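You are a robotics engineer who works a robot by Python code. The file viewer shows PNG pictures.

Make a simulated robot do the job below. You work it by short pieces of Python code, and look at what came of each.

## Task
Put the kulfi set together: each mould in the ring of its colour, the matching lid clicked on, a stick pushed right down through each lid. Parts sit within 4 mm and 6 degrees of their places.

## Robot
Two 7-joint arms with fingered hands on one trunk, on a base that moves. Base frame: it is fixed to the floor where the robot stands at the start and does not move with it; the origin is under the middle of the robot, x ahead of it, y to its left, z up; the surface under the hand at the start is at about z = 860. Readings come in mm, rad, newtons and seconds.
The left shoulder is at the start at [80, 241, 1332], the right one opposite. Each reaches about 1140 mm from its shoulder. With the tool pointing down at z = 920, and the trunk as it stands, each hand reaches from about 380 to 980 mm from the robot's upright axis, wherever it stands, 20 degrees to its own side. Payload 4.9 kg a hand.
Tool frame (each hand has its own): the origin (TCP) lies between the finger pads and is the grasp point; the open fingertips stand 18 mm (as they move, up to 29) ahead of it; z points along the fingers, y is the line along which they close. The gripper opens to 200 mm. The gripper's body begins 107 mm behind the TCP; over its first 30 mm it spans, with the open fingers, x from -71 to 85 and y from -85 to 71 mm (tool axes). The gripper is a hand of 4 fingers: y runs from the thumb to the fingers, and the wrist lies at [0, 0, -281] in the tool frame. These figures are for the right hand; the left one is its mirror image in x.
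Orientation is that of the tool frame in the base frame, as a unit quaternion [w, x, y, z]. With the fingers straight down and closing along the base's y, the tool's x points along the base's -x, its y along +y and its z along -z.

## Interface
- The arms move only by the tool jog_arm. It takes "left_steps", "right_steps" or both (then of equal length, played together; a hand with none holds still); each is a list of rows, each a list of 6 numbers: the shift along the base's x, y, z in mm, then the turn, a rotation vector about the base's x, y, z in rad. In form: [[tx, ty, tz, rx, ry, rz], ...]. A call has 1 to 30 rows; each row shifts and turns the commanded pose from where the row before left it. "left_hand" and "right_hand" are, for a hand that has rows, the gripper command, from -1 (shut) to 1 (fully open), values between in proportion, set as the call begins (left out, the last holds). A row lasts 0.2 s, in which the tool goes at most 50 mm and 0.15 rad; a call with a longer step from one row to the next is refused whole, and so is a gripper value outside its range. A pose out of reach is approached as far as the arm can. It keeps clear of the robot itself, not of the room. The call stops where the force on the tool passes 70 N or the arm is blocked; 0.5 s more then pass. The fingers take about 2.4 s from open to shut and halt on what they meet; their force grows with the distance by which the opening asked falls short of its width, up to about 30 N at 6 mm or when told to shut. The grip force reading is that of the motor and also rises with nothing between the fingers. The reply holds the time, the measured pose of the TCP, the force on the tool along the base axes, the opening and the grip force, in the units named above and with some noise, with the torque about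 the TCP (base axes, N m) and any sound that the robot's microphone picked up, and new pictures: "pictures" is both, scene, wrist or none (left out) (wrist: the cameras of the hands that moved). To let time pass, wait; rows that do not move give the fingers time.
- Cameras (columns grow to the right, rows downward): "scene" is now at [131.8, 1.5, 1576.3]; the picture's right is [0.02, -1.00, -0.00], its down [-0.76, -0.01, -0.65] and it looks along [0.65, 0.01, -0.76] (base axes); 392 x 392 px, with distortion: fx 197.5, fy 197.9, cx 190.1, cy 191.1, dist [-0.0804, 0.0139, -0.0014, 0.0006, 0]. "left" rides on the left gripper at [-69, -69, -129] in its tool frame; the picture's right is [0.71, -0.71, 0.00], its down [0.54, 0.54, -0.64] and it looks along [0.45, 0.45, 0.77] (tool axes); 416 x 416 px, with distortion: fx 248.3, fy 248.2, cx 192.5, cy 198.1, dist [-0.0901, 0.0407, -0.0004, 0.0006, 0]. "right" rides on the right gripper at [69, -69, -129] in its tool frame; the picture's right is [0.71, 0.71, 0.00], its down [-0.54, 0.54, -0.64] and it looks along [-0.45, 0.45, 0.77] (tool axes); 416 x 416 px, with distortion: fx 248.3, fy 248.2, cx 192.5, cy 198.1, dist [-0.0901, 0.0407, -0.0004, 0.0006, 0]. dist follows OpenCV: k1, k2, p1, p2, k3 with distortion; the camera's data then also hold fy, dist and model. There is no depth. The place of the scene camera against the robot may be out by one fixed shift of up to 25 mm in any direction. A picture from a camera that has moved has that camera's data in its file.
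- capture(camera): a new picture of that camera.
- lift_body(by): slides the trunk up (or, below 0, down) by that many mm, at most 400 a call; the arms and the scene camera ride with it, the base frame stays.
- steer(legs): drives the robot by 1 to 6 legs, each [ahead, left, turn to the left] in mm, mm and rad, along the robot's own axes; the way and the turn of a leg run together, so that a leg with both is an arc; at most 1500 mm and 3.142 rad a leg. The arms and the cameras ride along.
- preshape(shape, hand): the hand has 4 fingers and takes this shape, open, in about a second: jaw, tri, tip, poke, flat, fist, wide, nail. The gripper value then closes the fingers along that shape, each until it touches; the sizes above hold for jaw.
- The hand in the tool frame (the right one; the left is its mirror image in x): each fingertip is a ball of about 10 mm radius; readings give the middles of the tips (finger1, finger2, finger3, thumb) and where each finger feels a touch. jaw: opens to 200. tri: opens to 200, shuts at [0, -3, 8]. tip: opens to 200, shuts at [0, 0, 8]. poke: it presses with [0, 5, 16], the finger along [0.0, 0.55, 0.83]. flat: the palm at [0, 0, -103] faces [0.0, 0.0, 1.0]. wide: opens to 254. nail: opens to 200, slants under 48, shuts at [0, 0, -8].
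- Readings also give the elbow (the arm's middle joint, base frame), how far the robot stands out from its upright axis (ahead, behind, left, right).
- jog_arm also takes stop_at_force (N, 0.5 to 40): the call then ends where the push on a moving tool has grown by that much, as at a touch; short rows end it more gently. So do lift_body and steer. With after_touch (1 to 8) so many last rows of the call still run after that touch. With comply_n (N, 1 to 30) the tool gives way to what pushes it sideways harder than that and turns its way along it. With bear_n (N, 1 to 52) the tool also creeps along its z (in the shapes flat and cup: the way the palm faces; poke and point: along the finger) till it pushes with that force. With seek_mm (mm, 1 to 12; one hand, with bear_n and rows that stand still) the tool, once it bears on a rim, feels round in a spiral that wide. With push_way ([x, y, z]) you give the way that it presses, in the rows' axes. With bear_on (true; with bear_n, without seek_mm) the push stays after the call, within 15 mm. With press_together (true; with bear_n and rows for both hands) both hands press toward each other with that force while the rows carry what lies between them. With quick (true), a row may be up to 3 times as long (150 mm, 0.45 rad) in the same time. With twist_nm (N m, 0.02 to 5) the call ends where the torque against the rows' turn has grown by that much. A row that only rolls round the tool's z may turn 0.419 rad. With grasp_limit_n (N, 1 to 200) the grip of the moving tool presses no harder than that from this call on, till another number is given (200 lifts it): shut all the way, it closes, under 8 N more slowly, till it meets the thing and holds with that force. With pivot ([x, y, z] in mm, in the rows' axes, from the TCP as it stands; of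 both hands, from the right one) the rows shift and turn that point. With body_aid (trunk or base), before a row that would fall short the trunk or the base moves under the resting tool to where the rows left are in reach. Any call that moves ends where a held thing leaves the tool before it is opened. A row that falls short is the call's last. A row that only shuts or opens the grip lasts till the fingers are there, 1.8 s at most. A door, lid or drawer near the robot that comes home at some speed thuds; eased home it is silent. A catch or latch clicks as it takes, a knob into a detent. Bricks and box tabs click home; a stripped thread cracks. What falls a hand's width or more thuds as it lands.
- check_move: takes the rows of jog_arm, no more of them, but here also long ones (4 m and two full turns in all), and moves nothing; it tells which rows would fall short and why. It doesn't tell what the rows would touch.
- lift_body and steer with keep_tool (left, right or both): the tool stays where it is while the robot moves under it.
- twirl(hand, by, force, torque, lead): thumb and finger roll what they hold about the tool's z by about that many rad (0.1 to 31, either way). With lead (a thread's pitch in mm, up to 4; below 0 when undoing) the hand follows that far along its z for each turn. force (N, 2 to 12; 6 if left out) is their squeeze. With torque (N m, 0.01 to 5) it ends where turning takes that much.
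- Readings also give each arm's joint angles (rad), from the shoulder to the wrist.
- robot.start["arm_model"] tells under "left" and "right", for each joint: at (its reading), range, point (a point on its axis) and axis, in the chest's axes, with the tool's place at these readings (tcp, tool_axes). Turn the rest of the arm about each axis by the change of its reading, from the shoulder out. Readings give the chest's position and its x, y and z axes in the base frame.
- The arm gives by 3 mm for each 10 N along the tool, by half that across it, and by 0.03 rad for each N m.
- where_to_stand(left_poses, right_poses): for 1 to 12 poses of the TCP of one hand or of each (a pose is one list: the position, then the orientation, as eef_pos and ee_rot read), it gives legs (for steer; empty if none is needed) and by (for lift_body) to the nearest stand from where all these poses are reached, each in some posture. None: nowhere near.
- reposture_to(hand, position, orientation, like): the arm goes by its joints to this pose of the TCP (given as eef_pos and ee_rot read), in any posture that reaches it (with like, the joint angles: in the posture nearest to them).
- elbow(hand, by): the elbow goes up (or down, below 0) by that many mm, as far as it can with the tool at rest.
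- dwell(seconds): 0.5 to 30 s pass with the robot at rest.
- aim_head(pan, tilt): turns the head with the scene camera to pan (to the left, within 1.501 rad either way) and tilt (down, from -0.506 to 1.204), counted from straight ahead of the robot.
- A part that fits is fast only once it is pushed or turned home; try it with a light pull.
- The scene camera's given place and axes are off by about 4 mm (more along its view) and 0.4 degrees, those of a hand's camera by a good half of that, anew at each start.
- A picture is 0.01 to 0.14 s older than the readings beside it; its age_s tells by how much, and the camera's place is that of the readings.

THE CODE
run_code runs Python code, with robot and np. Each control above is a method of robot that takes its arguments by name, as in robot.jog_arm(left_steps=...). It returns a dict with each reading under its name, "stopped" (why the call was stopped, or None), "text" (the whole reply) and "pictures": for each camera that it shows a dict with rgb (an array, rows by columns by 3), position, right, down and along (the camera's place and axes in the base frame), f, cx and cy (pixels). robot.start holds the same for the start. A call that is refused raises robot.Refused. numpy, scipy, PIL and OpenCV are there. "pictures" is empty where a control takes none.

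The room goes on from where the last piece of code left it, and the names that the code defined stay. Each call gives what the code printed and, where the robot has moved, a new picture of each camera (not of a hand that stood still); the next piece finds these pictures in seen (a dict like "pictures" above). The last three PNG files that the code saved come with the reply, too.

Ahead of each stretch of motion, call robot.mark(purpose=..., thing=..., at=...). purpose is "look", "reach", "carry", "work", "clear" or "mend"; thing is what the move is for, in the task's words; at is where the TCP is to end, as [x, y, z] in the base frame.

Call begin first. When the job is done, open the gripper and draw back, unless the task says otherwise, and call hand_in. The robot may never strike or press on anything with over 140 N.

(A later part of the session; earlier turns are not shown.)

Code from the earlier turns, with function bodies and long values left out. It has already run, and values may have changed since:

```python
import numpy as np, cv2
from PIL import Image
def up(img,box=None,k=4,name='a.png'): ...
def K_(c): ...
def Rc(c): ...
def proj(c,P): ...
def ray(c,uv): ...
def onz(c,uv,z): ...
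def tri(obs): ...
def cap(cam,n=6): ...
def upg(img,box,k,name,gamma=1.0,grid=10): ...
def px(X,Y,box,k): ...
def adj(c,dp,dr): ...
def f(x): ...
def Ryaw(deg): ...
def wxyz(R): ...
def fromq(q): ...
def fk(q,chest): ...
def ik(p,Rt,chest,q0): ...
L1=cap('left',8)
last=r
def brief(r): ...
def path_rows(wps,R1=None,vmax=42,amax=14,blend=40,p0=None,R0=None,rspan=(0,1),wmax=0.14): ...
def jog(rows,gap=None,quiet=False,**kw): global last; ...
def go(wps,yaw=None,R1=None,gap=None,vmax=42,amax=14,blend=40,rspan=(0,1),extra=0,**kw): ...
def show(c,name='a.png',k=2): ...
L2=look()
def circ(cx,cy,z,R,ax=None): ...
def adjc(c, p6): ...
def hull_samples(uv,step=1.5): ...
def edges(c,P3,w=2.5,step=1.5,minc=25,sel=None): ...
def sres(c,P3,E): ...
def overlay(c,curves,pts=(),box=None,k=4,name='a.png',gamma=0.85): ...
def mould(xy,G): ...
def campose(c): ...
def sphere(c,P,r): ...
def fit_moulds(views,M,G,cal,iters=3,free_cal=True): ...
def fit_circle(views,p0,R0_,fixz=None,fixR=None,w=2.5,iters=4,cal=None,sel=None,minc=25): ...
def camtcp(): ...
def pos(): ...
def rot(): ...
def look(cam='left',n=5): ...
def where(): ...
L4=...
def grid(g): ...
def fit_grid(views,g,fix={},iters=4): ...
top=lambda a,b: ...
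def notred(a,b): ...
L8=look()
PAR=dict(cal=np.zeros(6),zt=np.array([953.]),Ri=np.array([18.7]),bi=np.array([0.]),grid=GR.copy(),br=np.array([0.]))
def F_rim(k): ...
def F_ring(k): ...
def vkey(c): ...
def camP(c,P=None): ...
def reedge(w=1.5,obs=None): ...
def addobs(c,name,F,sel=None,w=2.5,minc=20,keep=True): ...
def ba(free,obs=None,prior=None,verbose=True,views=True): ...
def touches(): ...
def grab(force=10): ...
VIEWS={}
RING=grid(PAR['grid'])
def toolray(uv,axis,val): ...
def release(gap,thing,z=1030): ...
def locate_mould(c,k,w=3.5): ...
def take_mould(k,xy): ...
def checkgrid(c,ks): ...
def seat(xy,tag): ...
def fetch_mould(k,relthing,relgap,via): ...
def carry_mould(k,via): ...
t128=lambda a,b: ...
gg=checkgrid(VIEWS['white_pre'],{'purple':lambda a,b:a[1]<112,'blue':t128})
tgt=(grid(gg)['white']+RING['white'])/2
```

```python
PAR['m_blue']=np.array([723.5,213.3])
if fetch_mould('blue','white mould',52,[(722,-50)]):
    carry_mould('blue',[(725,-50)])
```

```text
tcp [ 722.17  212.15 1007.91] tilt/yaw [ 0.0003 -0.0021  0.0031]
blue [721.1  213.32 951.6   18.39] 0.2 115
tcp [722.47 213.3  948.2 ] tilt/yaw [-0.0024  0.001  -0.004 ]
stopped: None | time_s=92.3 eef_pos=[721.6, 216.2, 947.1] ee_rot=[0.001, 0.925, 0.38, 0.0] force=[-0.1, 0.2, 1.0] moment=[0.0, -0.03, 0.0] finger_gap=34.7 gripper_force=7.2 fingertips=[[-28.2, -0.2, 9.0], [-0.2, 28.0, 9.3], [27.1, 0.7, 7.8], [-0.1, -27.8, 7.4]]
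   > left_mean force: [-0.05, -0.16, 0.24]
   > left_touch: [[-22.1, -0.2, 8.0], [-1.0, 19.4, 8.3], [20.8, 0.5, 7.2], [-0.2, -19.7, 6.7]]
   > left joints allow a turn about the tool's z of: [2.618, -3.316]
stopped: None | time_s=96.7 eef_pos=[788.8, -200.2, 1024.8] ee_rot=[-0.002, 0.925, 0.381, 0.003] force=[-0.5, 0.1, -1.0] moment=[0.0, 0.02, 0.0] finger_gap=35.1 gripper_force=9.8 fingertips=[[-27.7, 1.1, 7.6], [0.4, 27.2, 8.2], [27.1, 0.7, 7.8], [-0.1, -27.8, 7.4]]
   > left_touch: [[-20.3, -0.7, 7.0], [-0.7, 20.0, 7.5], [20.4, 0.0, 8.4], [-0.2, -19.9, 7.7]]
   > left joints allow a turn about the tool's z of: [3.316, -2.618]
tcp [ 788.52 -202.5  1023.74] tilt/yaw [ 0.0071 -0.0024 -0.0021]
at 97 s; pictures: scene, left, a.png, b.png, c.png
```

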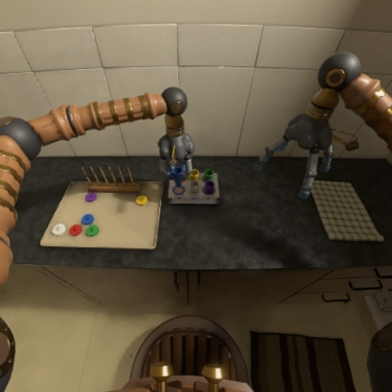

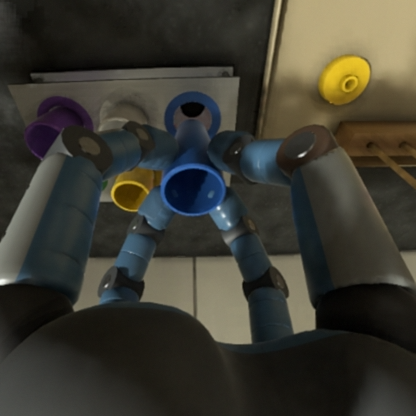

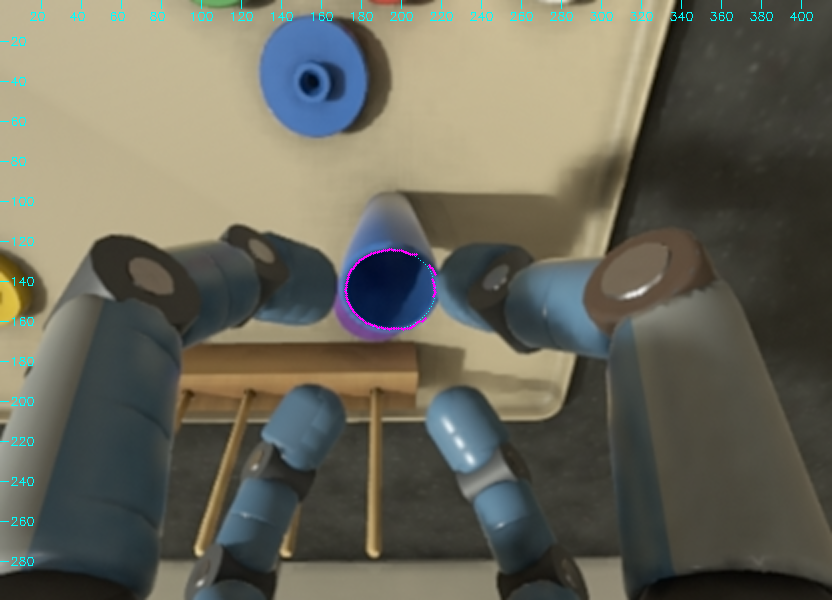

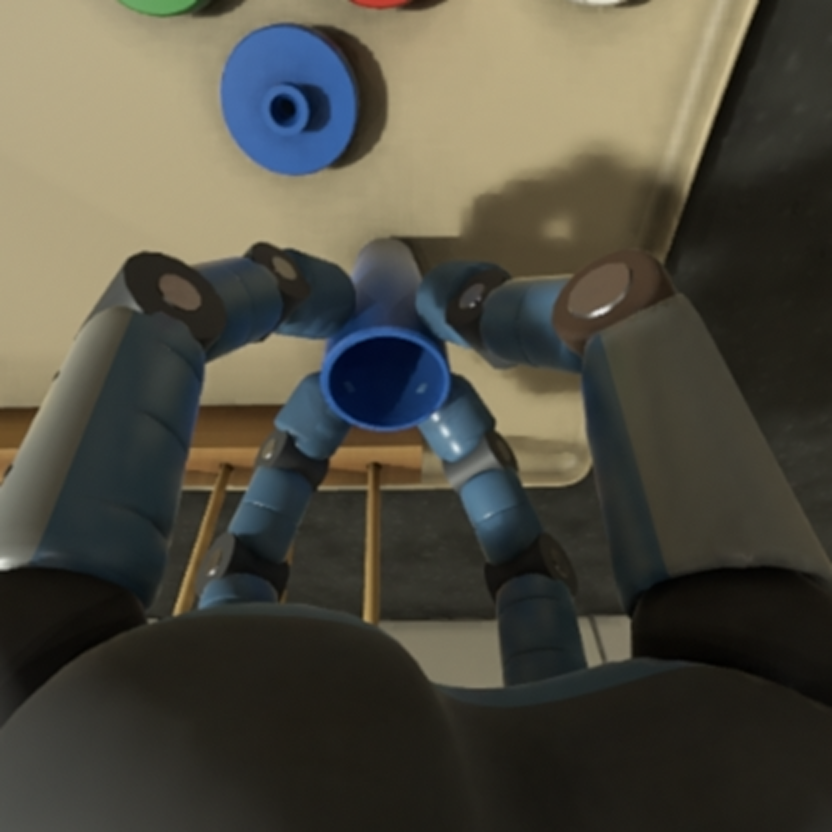

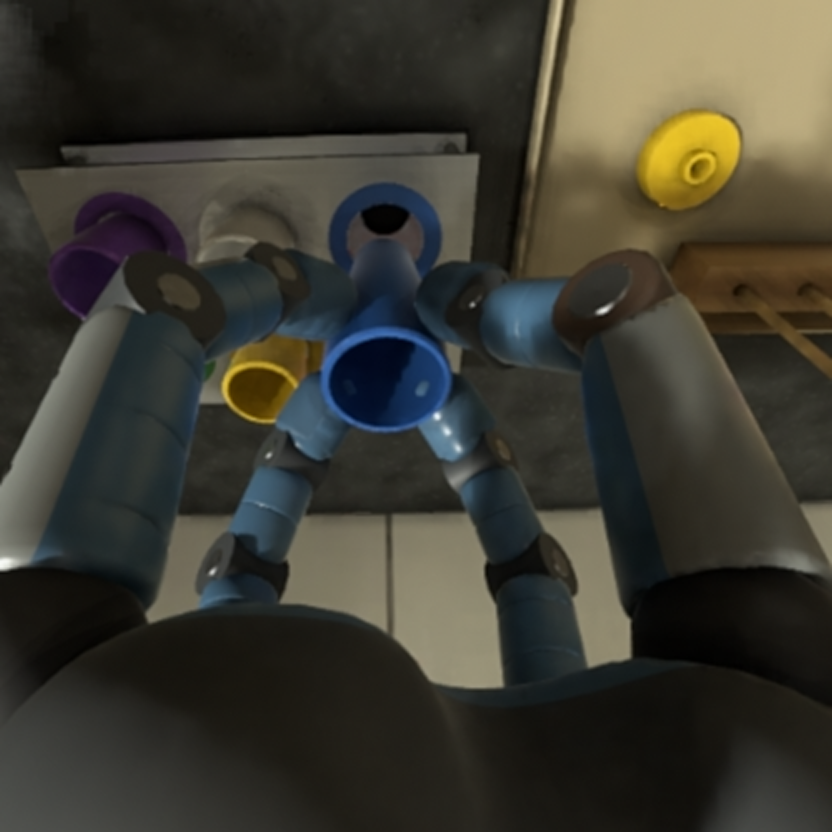

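```python
gg=checkgrid(VIEWS['blue_pre'],{'purple':lambda a,b:a[1]<108,'blue':t128})
tgt=(grid(gg)['blue']+RING['blue'])/2; print(tgt,last['chest position'])
if np.linalg.norm(tgt-RING['blue'])<2: seat(tgt,'blue')
def crop(c,box,k,gamma=0.8): 
    return upg(c['f32'],box,k,'tmp.png',gamma)
Image.fromarray(np.hstack([crop(L4,(178,232,228,282),12),crop(L4,(358,120,416,170),12)])).save('b.png')
Image.fromarray(np.hstack([crop(VIEWS['g_held'],(0,90,70,160),9),crop(VIEWS['white_held'],(65,40,140,110),9)])).save('c.png')
```

```text
grid in view [ 821.973 -267.735    0.012   65.496  912.246   28.459] 0.08
[ 789.41935571 -203.05355273] [106.0, -260.8, 1334.8]
tcp [ 789.84 -202.03  958.67] tilt/yaw [-0.002   0.0013  0.0055]
[0.6, 0.7, 0.7] None
stopped: stopped in row 5 (left hand): the force on the tool changed by as much as was asked; the commanded pose now lies on the row's line, as far along as the tool got | time_s=99.6 eef_pos=[790.0, -200.3, 947.6] ee_rot=[0.001, 0.923, 0.385, 0.0] force=[-0.4, -0.2, 0.8] moment=[0.0, 0.0, -0.01] finger_gap=35.3 gripper_force=9.4 fingertips=[[-27.7, 1.1, 7.6], [-0.3, 28.2, 9.0], [27.1, 0.7, 7.8], [-0.1, -27.8, 7.4]]
   > left_touch: [[-19.7, 0.0, 6.6], [0.2, 21.5, 8.3], [19.9, 0.0, 8.0], [0.4, -20.1, 7.8]]
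   > left joints allow a turn about the tool's z of: [3.316, -2.793]
   > stopped in row 5 (left hand): the force on the tool changed by as much as was asked; the commanded pose now lies on the row's line, as far along as the tool got
tcp [ 790.05 -202.97  947.06] tilt/yaw [-0.0027  0.0004  0.0069]
at 100 s; pictures: scene, left, b.png, tmp.png, c.png
```

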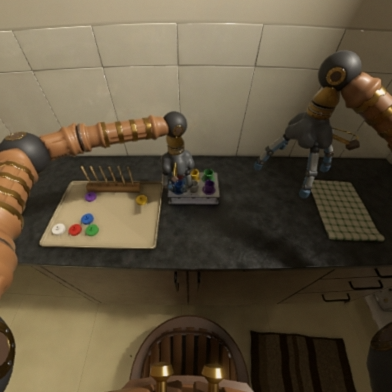

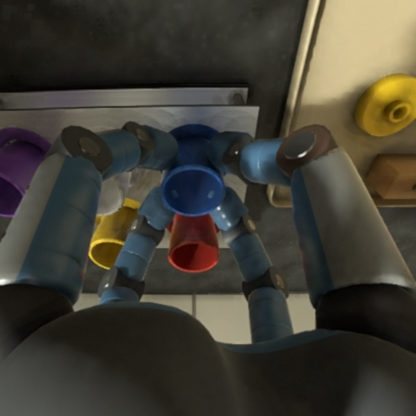

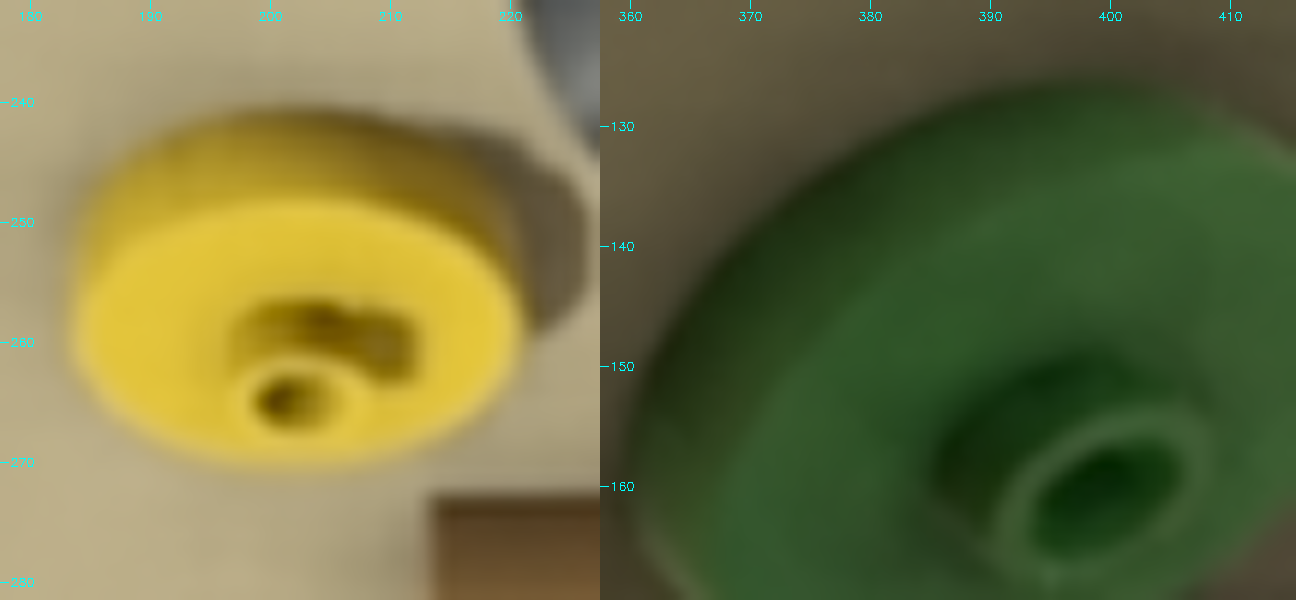

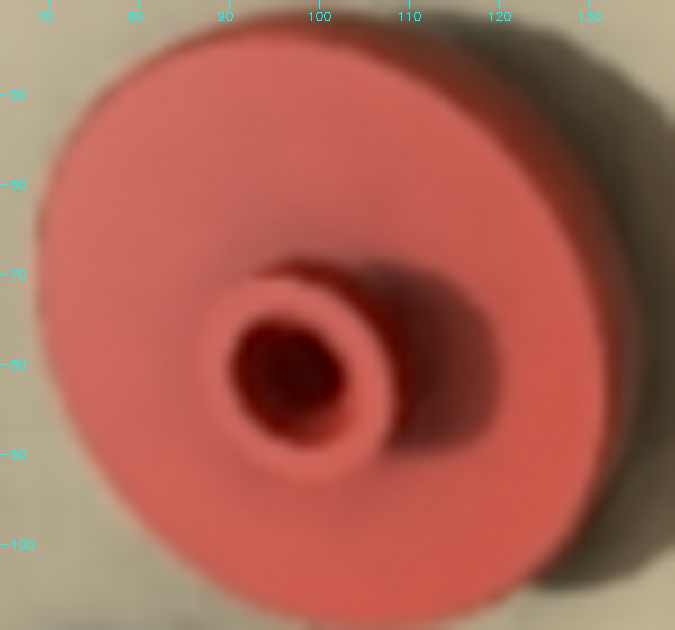

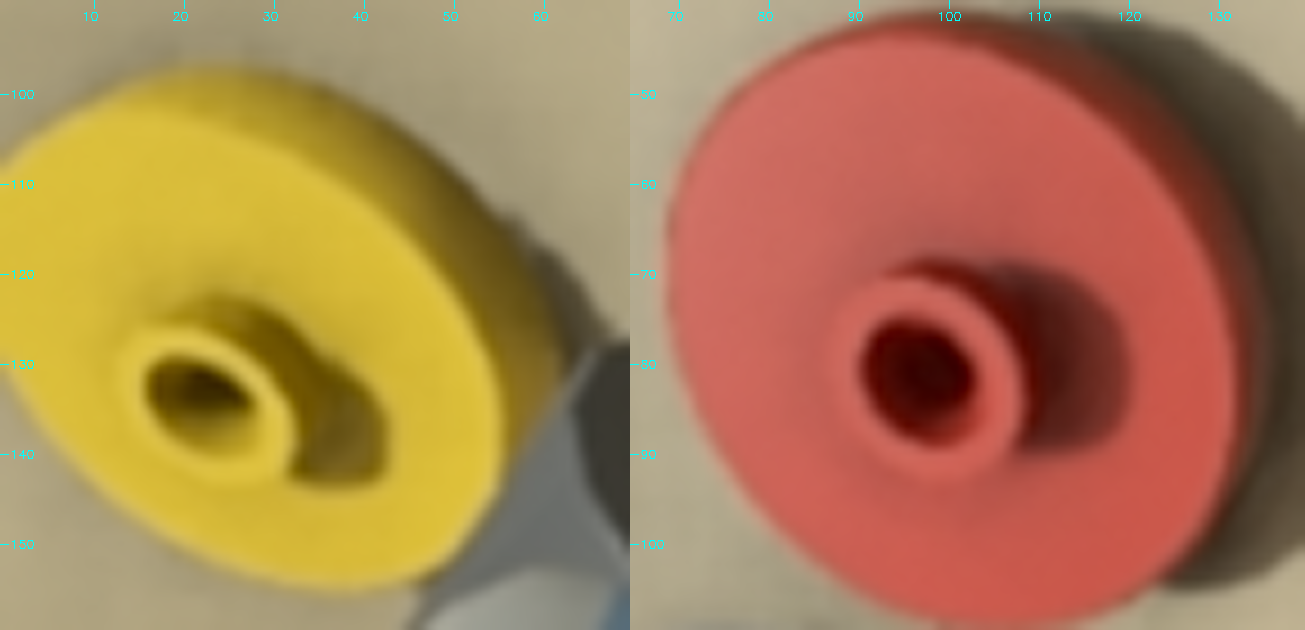

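```python
PAR.update(lid=np.array([861.,873.,24.3,882.,4.7]),bl=np.array([0.]))
for k,v in {'yellow':[761,-36],'green':[604,140],'blue':[655,177],'white':[602,283],'red':[602.5,211],'purple':[774,207]}.items(): PAR['l_'+k]=np.array(v,float)
def F_lsil(k): return lambda P:(np.r_[circ(*P['l_'+k],P['lid'][0],P['lid'][2]),circ(*P['l_'+k],P['lid'][1],P['lid'][2])],0.)
def F_ltop(k): return lambda P:(circ(*P['l_'+k],P['lid'][1],P['lid'][2]),0.)
def F_lhole(k): return lambda P:(circ(*P['l_'+k],P['lid'][3],P['lid'][4]),0.)
V=VIEWS
lv=[(L1,'L1',['green','blue','red','white','purple']),(L2,'L2',['yellow']),(L4,'L4',['yellow']),(L8,'L8',['green']),(V['y_up'],'yu',['blue']),(V['yellow_held'],'yh',['blue']),(V['purple_held'],'ph',['blue']),(V['white_up'],'wu',['green','red','white']),(V['white_held'],'wh',['red','white']),(V['blue_held'],'bh',['blue']),(V['blue_pre'],'bp',['yellow'])]
LO=[]
for c,n,ks in lv:
    for k in ks:
        LO.append(addobs(c,n+k,F_ltop(k),w=3.5,keep=False))
fl=['lid']+['l_'+k for k in RING]
pri=lambda P:np.r_[(P['lid']-[861,873,24.3,882,4.7])/5]
ba(fl,LO,prior=pri,verbose=False); reedge(2,LO); ba(fl,LO,prior=pri,verbose=False)
for c,n,ks in lv:
    for k in ks:
        if n!='L1': LO.append(addobs(c,n+k+'h',F_lhole(k),w=2,keep=False))
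for c,n,k in [(L4,'L4','yellow'),(L2,'L2','yellow'),(V['blue_pre'],'bp','yellow')]: LO.append(addobs(c,n+k+'s',F_lsil(k),w=2,keep=False))
ba(fl,LO,prior=pri,verbose=False); reedge(1.5,LO); ba(fl,LO,prior=pri)
def ovl(c,k,kk=8,half=40):
    cc=camP(c); u,v=proj(cc,[*PAR['l_'+k],873])[0].astype(int); box=(max(0,u-half),max(0,v-half),max(0,u-half)+2*half,max(0,v-half)+2*half)
    return overlay(cc,[F_lsil(k)(PAR)[0],F_lhole(k)(PAR)[0]],[o['E'] for o in LO if o['c'] is c],box=box,k=kk,name='a.png')
Image.fromarray(np.vstack([np.hstack([ovl(L4,'yellow',6),ovl(V['white_held'],'red',6)]),np.hstack([ovl(V['blue_pre'],'yellow',6),ovl(V['blue_held'],'blue',6)])])).save('a.png')
```

```text
lid [861.752 874.186  24.582 882.813   5.008] +- [0.48 0.44 0.04 0.42 0.02]
l_red [602.155 209.881] +- [0.27 0.27]
l_yellow [760.449 -36.584] +- [0.6  0.47]
l_green [603.006 137.391] +- [0.29 0.31]
l_blue [655.    177.398] +- [0.25 0.24]
l_white [601.24  282.339] +- [0.28 0.29]
l_purple [773.025 203.25 ] +- [0.37 0.43]
[('L1green', 34, 0.31), ('L1blue', 42, 0.22), ('L1red', 27, 0.14), ('L1white', 38, 0.17), ('L1purple', 52, 0.25), ('L2yellow', 58, 0.11), ('L4yellow', 64, 0.11), ('L8green', 82, 0.25), ('yublue', 118, 0.24), ('yhblue', 148, 0.34), ('phblue', 124, 0.13), ('wugreen', 108, 0.22), ('wured', 104, 0.15), ('wuwhite', 111, 0.18), ('whred', 133, 0.21), ('whwhite', 139, 0.2), ('bhblue', 145, 0.23), ('bpyellow', 98, 0.2), ('L2yellowh', 9, 0.29), ('L4yellowh', 10, 0.21), ('L8greenh', 21, 0.18), ('yublueh', 25, 0.11), ('yhblueh', 32, 0.2), ('phblueh', 32, 0.34), ('wugreenh', 23, 0.14), ('wuredh', 23, 0.18), ('wuwhiteh', 19, 0.13), ('whredh', 29, 0.14), ('whwhiteh', 21, 0.08), ('bhblueh', 29, 0.29), ('bpyellowh', 19, 0.12), ('L4yellows', 68, 0.11), ('L2yellows', 61, 0.12), ('bpyellows', 103, 0.21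)]
at 100 s; pictures: a.png
```

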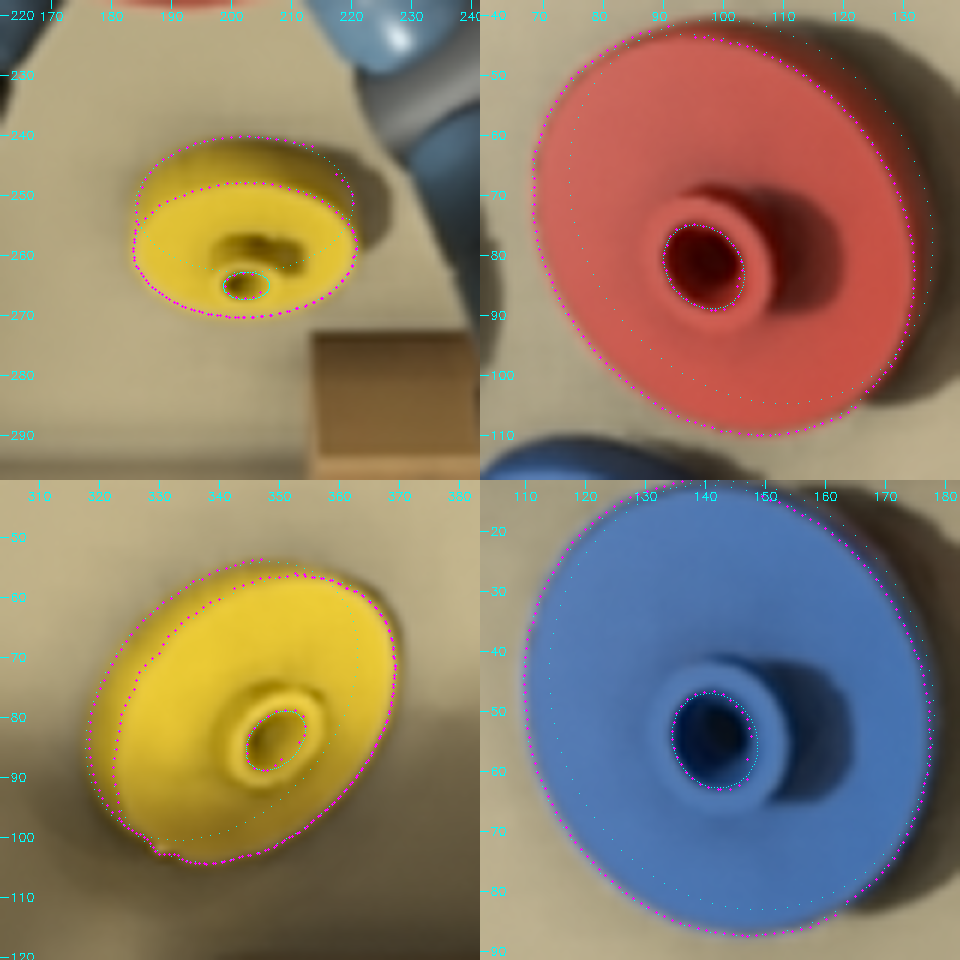

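```python
upg(V['purple_up']['f32'],(75,160,275,290),6,'a.png',0.8)
upg(V['blue_up']['f32'],(80,160,240,290),6,'b.png',0.8)
Image.fromarray(np.hstack([upg(V['blue_pre']['f32'],(326,110,416,200),7,'c.png',0.7),upg(L2['f32'],(200,228,262,345),6,'c.png',0.8)[:630]])).save('c.png')
```

```text
at 100 s; pictures: a.png, b.png, c.png
```

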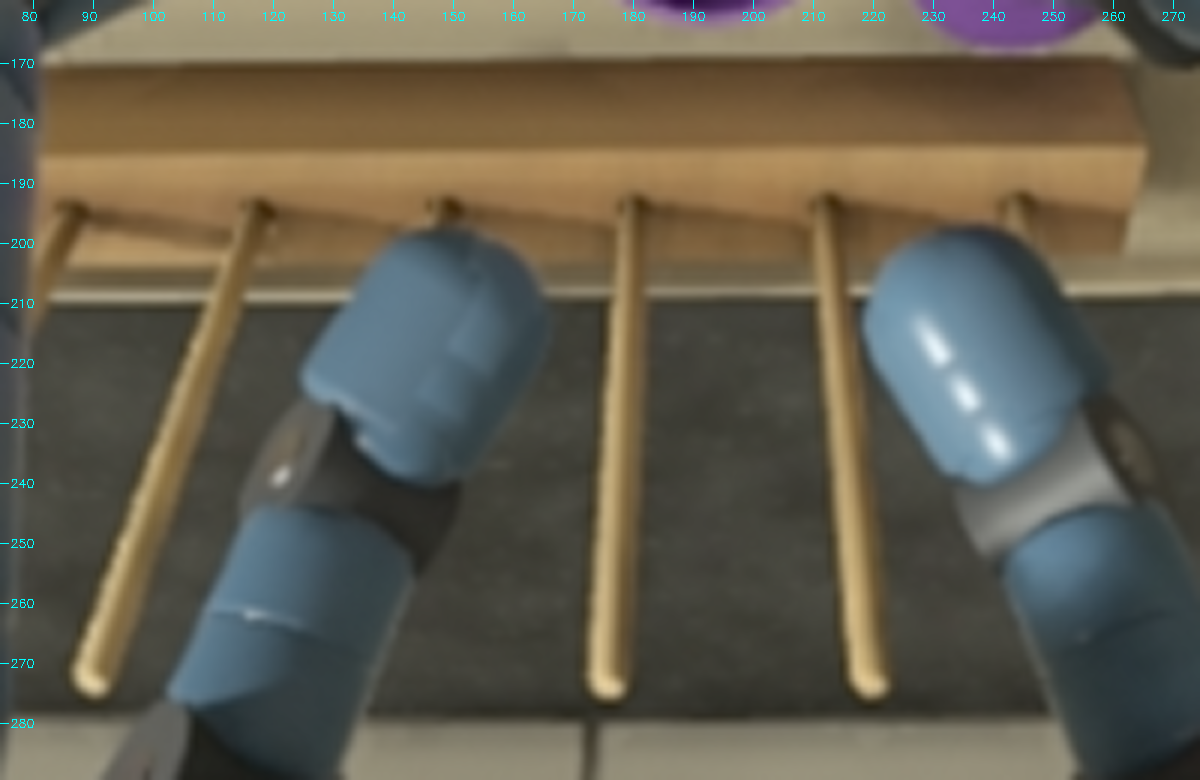

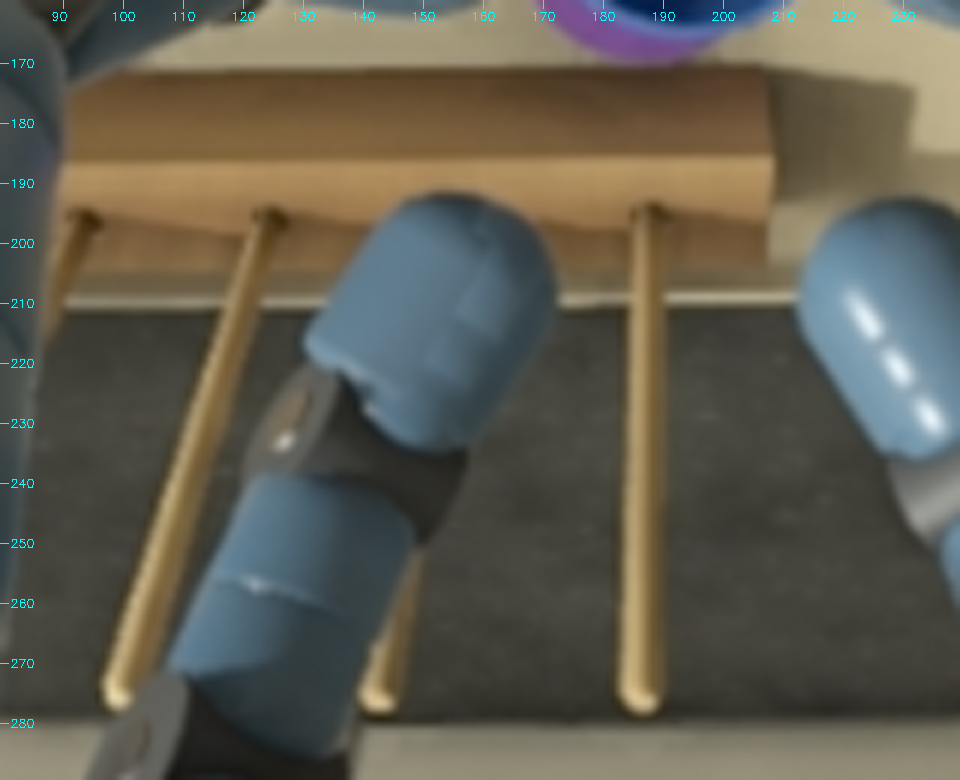

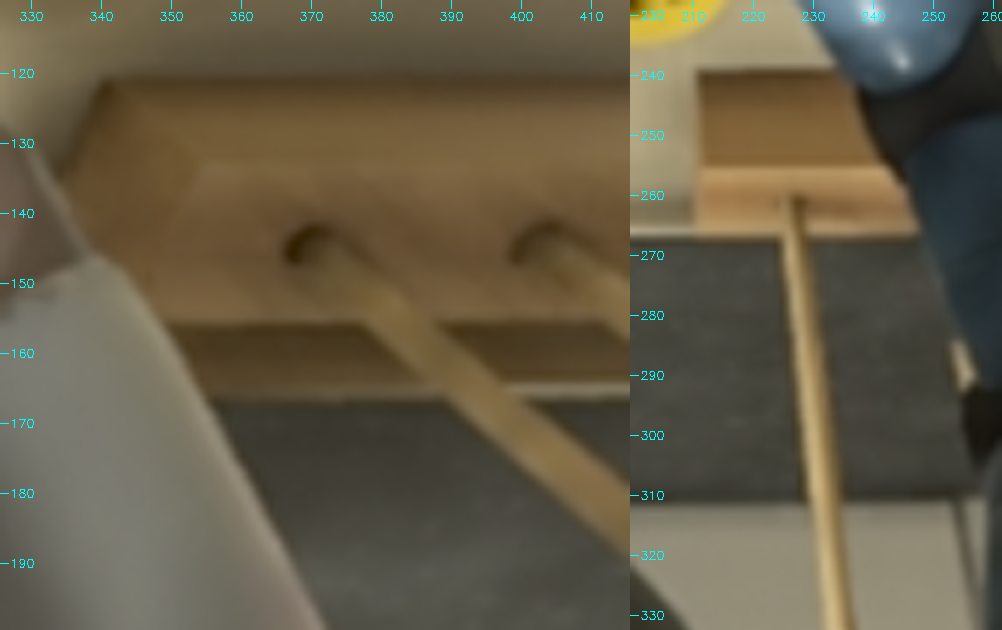

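```python
pu=camP(V['purple_up']);bu=camP(V['blue_up']);bp=camP(V['blue_pre']);l2=camP(L2)
A=((75,160),6);B=((80,160),6);C=((326,110),7);D_=((200,228),6)
for n,o in {
 'left bottom front':[(pu,px(1122,57,*A)),(bu,px(765,66,*B))],
 'left top front':[(pu,px(1147,146,*A)),(bu,px(775,157,*B))],
 'left top back':[(pu,px(1126,253,*A)),(bu,px(769,264,*B))],
 'right bottom front':[(bp,px(105,82,*C)),(l2,px(697-630,71,*D_))],
 'right top front':[(bp,px(205,162,*C)),(l2,px(699-630,168,*D_))],
 'hole1':[(bp,px(312,247,*C)),(l2,px(793-630,203,*D_)),(pu,px(72,213,*A))],
 'hole6':[(pu,px(1018,204,*A)),(bu,px(649,213,*B))],
 'hole4':[(pu,px(635,207,*A)),(bu,px(268,217,*B))],
 'top4':[(pu,px(608,686,*A)),(bu,px(119,694,*B))],
 'top5':[(pu,px(870,684,*A)),(bu,px(378,696,*B))],
 }.items():
    P,res=tri(o); print(n,P.round(1),res)
print(onz(pu,[px(1122,57,*A),px(45,66,*A)],861.8).round(1))
print(onz(pu,[px(92,683,*A),px(608,686,*A),px(870,684,*A)],1003).round(1),onz(bu,px(641,698,*B),1003).round(1),onz(l2,(235.3,333.5),1003).round(1))
```

```text
left bottom front [800.4 230.2 871.3] [0.3 0.3]
left top front [806.6 231.4 895.1] [0.2 0.2]
left top back [832.8 231.1 898.4] [0.2 0.2]
right bottom front [810.3 -18.  862.5] [0.1 0.1]
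right top front [808.5 -19.2 897.9] [0.5 0.5]
hole1 [823.3   6.2 898.1] [0.6 0.4 0.6]
hole6 [818.6 205.7 898.8] [0.5 0.5]
hole4 [819.8 126.1 898.6] [0.4 0.4]
top4 [ 820.6  126.3 1012.2] [0.6 0.6]
top5 [ 821.3  165.9 1011.3] [0.6 0.6]
[[807.  233.4 861.8]
 [809.3  -8.8 861.8]]
[[ 837.1   39.6 1003. ]
 [ 835.9  125.1 1003. ]
 [ 835.2  167.7 1003. ]] [[ 833.5  205.6 1003. ]] [[ 845.6   10.4 1003. ]]
at 100 s; pictures: none, as the robot has not moved
```

```python
p=release(52,'blue mould')
xy=PAR['l_yellow']
robot.mark(purpose='reach',thing='yellow lid',at=[float(xy[0]),float(xy[1]),880])
go([[p[0],p[1],1010],[752,-95,1000],[xy[0]-1,xy[1]-1,975],[xy[0]-1,xy[1]-1,930]],yaw=-108,blend=35,vmax=40,rspan=(0.2,0.65)); where()
V['ly_up']=c=look(); 
Sv=cap('scene',5); upg(Sv['f32'],(90,110,240,230),6,'b.png',0.7)
overlay(adjc(c,PAR['cal']),[F_lsil('yellow')(PAR)[0],F_lhole('yellow')(PAR)[0]],k=2,name='a.png')
```

```text
stopped: None | time_s=104.0 eef_pos=[759.8, -34.1, 931.5] ee_rot=[0.0, 0.81, 0.586, 0.001] force=[0.3, 0.1, -1.1] moment=[0.04, 0.0, -0.01] finger_gap=51.7 gripper_force=0.1 fingertips=[[-36.1, -0.3, 7.4], [-0.1, 35.4, 8.8], [34.4, 0.5, 8.2], [0.0, -36.4, 8.2]]
   > left joints allow a turn about the tool's z of: [3.665, -2.443]
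tcp [759.29 -38.   930.45] tilt/yaw [ 0.0007 -0.0003  0.4656]
at 104 s; pictures: scene, left, b.png, a.png
```

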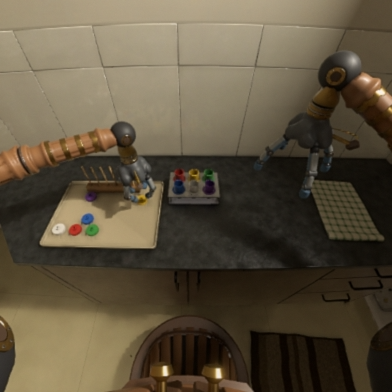

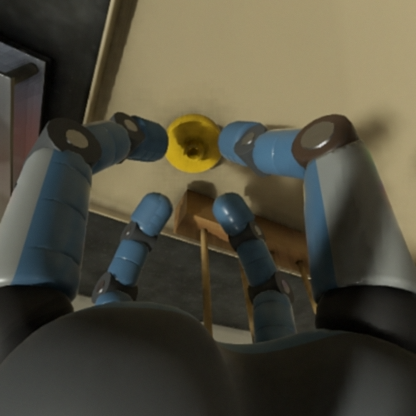

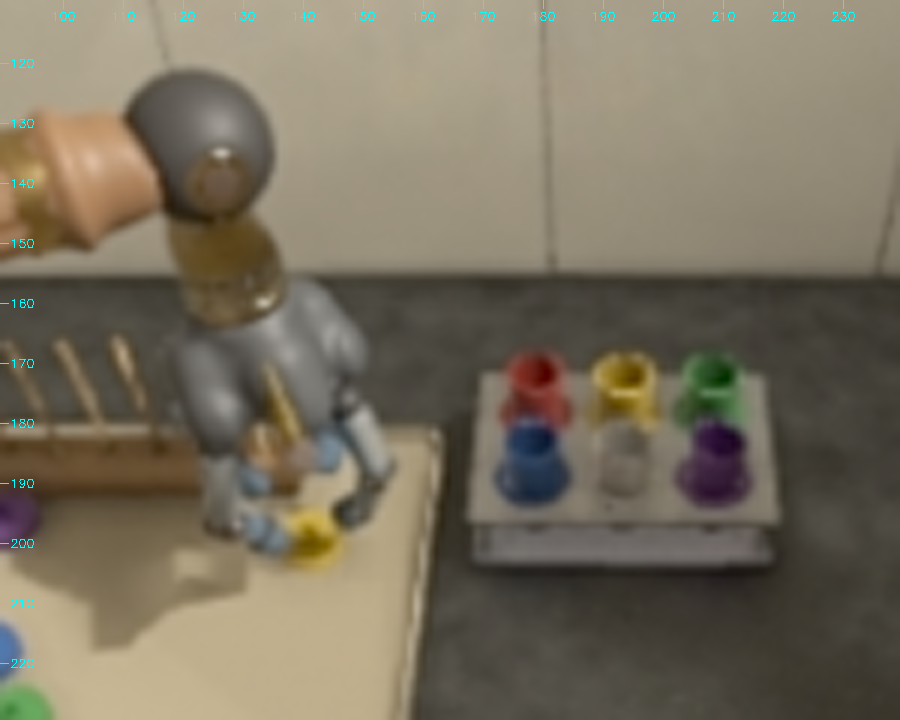

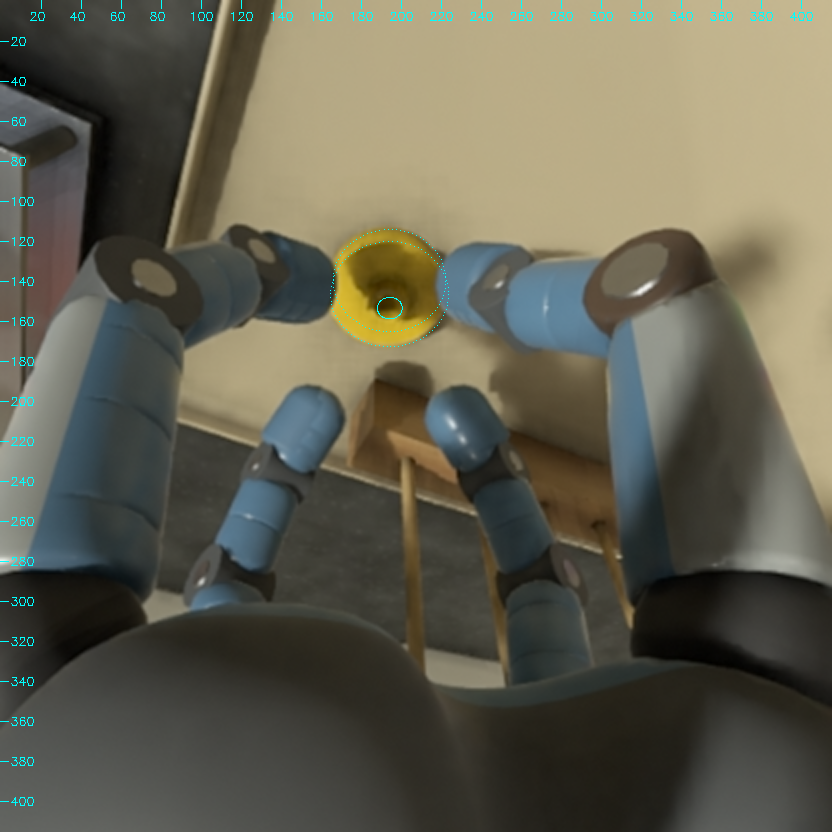

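```python
def lin(target,n,R1=None,**kw):
    p,R=camtcp(); d=np.array(target,float)-p
    rv=np.zeros(3) if R1 is None else (R1*R.inv()).as_rotvec()
    return jog([[float(a) for a in np.r_[d/n,rv/n]]]*n,**kw)
lin([xy[0]-0.5,xy[1]-0.3,876],11,R1=Ryaw(-108),gap=63,stop_at_force=2.5); where()
V['ly_dn']=c=look()
overlay(adjc(c,PAR['cal']),[F_lsil('yellow')(PAR)[0],F_lhole('yellow')(PAR)[0]]+[sphere(c,c['tcp']+c['rot'].apply(t),10) for t in c['tips']],box=(100,80,300,340),k=4,name='a.png')
```

```text
stopped: stopped in row 11 (left hand): the force on the tool changed by as much as was asked; the commanded pose now lies on the row's line, as far along as the tool got | time_s=106.7 eef_pos=[760.3, -36.0, 884.1] ee_rot=[-0.001, 0.808, 0.589, 0.0] force=[0.6, -0.3, 0.8] moment=[-0.02, 0.01, 0.02] finger_gap=62.5 gripper_force=0.1 fingertips=[[-41.5, 0.1, 8.7], [-0.2, 41.7, 7.9], [40.9, 0.2, 7.6], [-0.7, -40.9, 7.8]]
   > left_touch: [[-40.7, 2.3, 20.1], -, -, -]
   > left joints allow a turn about the tool's z of: [3.665, -2.618]
   > stopped in row 11 (left hand): the force on the tool changed by as much as was asked; the commanded pose now lies on the row's line, as far along as the tool got
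tcp [760.69 -36.53 884.48] tilt/yaw [ 0.0007 -0.0006  0.4733]
at 107 s; pictures: scene, left, a.png
```

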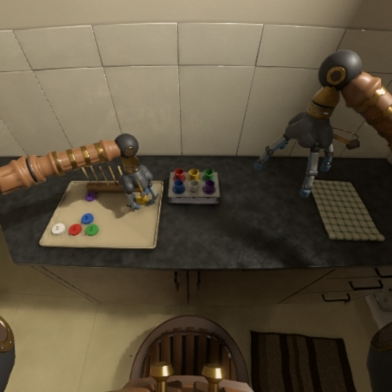

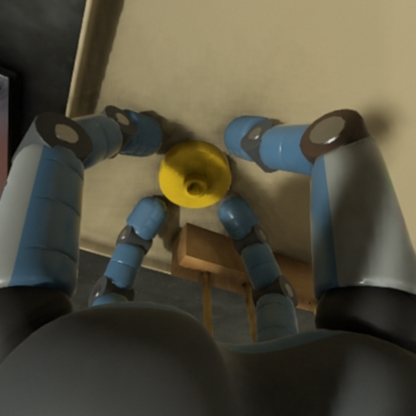

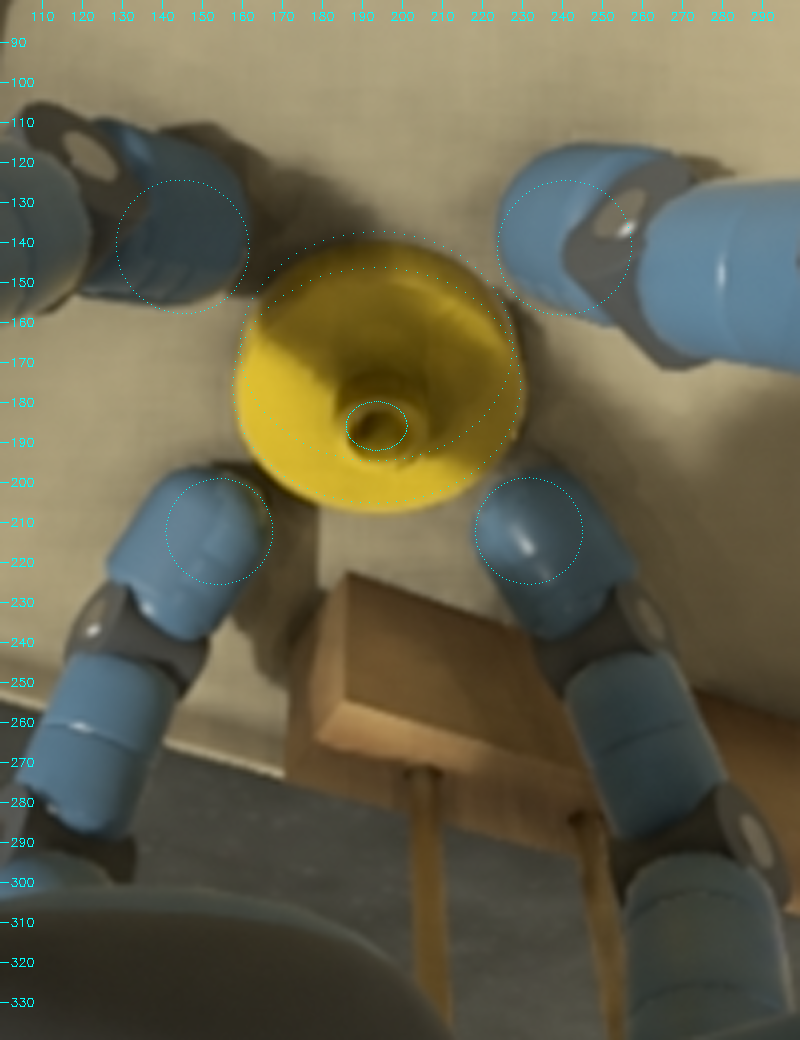

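```python
jog([[0,0,-0.8,0,0,0],[0.]*6,[0.]*6,[0.]*6],gap=0,grasp_limit_n=20); where()
V['ly_held']=c=look()
overlay(c,[sphere(c,c['tcp']+c['rot'].apply(t),10) for t in c['tips']],box=(120,100,270,250),k=6,name='a.png')
```

```text
stopped: None | time_s=108.5 eef_pos=[759.8, -35.2, 883.0] ee_rot=[-0.001, 0.808, 0.589, 0.001] force=[0.1, 1.1, 2.4] moment=[0.02, 0.01, 0.03] finger_gap=43.5 gripper_force=20.1 fingertips=[[-30.7, 0.1, 7.1], [-0.7, 32.5, 7.0], [30.9, 0.9, 6.6], [0.6, -29.6, 7.9]]
   > left_mean force: [-0.41, 0.26, 1.8]
   > left_touch: [[-24.2, -1.0, 9.5], [-0.9, 25.1, 7.9], [24.4, 1.4, 8.9], [0.2, -22.8, 9.3]]
   > left joints allow a turn about the tool's z of: [3.665, -2.618]
tcp [760.19 -37.28 882.56] tilt/yaw [ 0.0017 -0.0002  0.4736]
at 109 s; pictures: scene, left, a.png
```

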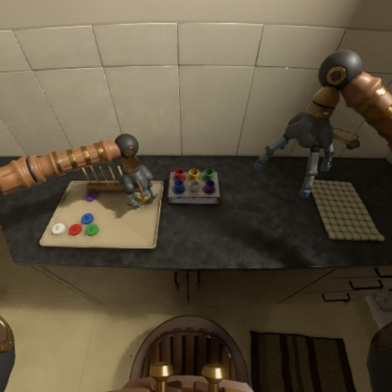

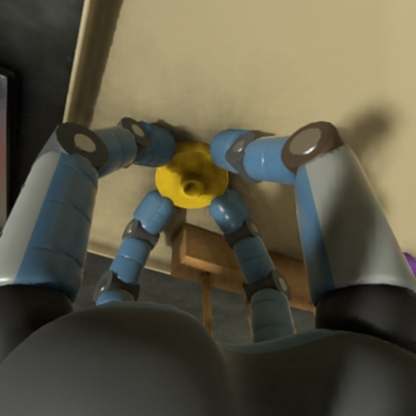

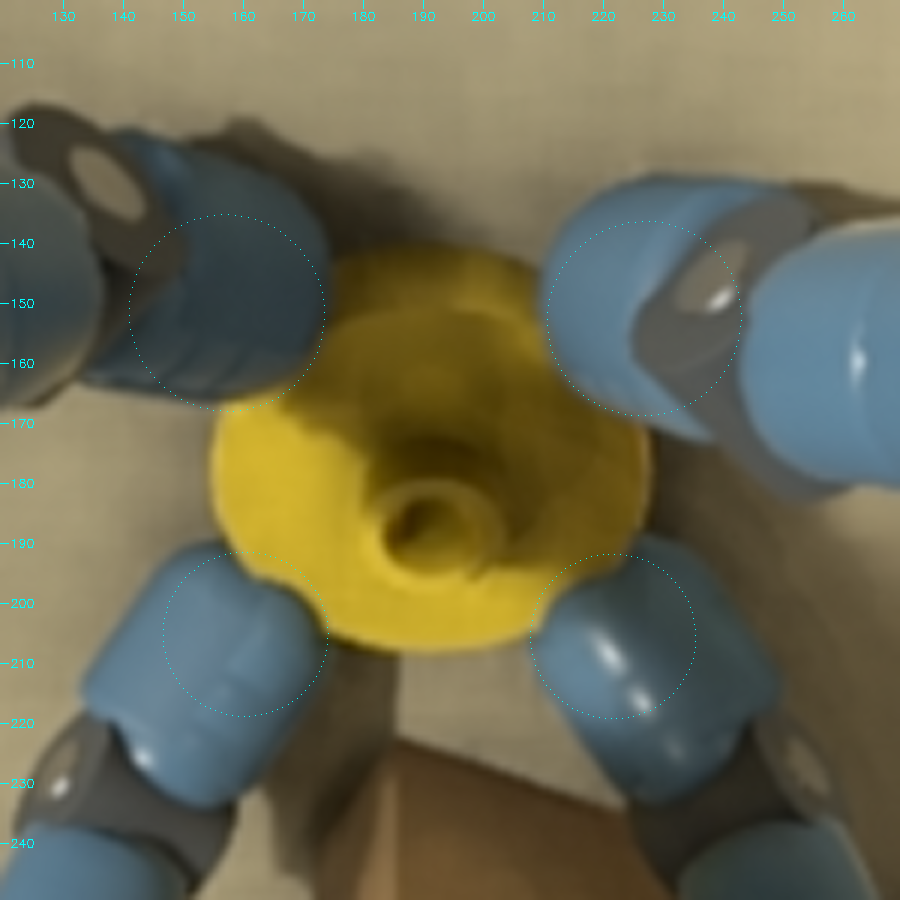

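```python
t=RING['yellow']
robot.mark(purpose='carry',thing='yellow lid',at=[float(t[0]),float(t[1]),962])
p=pos()
go([[p[0],p[1],1030],[*t,1018]],yaw=-135,blend=60,vmax=40,rspan=(0.45,0.95)); where()
V['ly_pre']=c=look(n=8)
overlay(adjc(c,PAR['cal']),[circ(*RING[k],952,21.3) for k in RING],box=(60,0,330,230),k=4,name='a.png')
upg(c['f32'],(140,105,245,215),9,'b.png',0.7)
```

```text
stopped: None | time_s=112.1 eef_pos=[856.4, -267.2, 1017.9] ee_rot=[0.0, 0.924, 0.382, -0.001] force=[0.2, 0.6, -0.1] moment=[0.03, 0.0, 0.01] finger_gap=43.5 gripper_force=19.5 fingertips=[[-29.9, -0.7, 6.8], [0.1, 32.4, 6.5], [31.2, 0.2, 6.8], [0.6, -29.6, 7.9]]
   > left_touch: [[-24.3, -0.2, 7.5], [-1.1, 26.7, 8.3], [24.3, 0.6, 7.7], [-0.6, -22.7, 7.7]]
   > left joints allow a turn about the tool's z of: [3.142, -2.793]
tcp [ 857.63 -269.76 1018.1 ] tilt/yaw [-0.0029  0.0021 -0.0019]
at 112 s; pictures: scene, left, a.png, b.png
```

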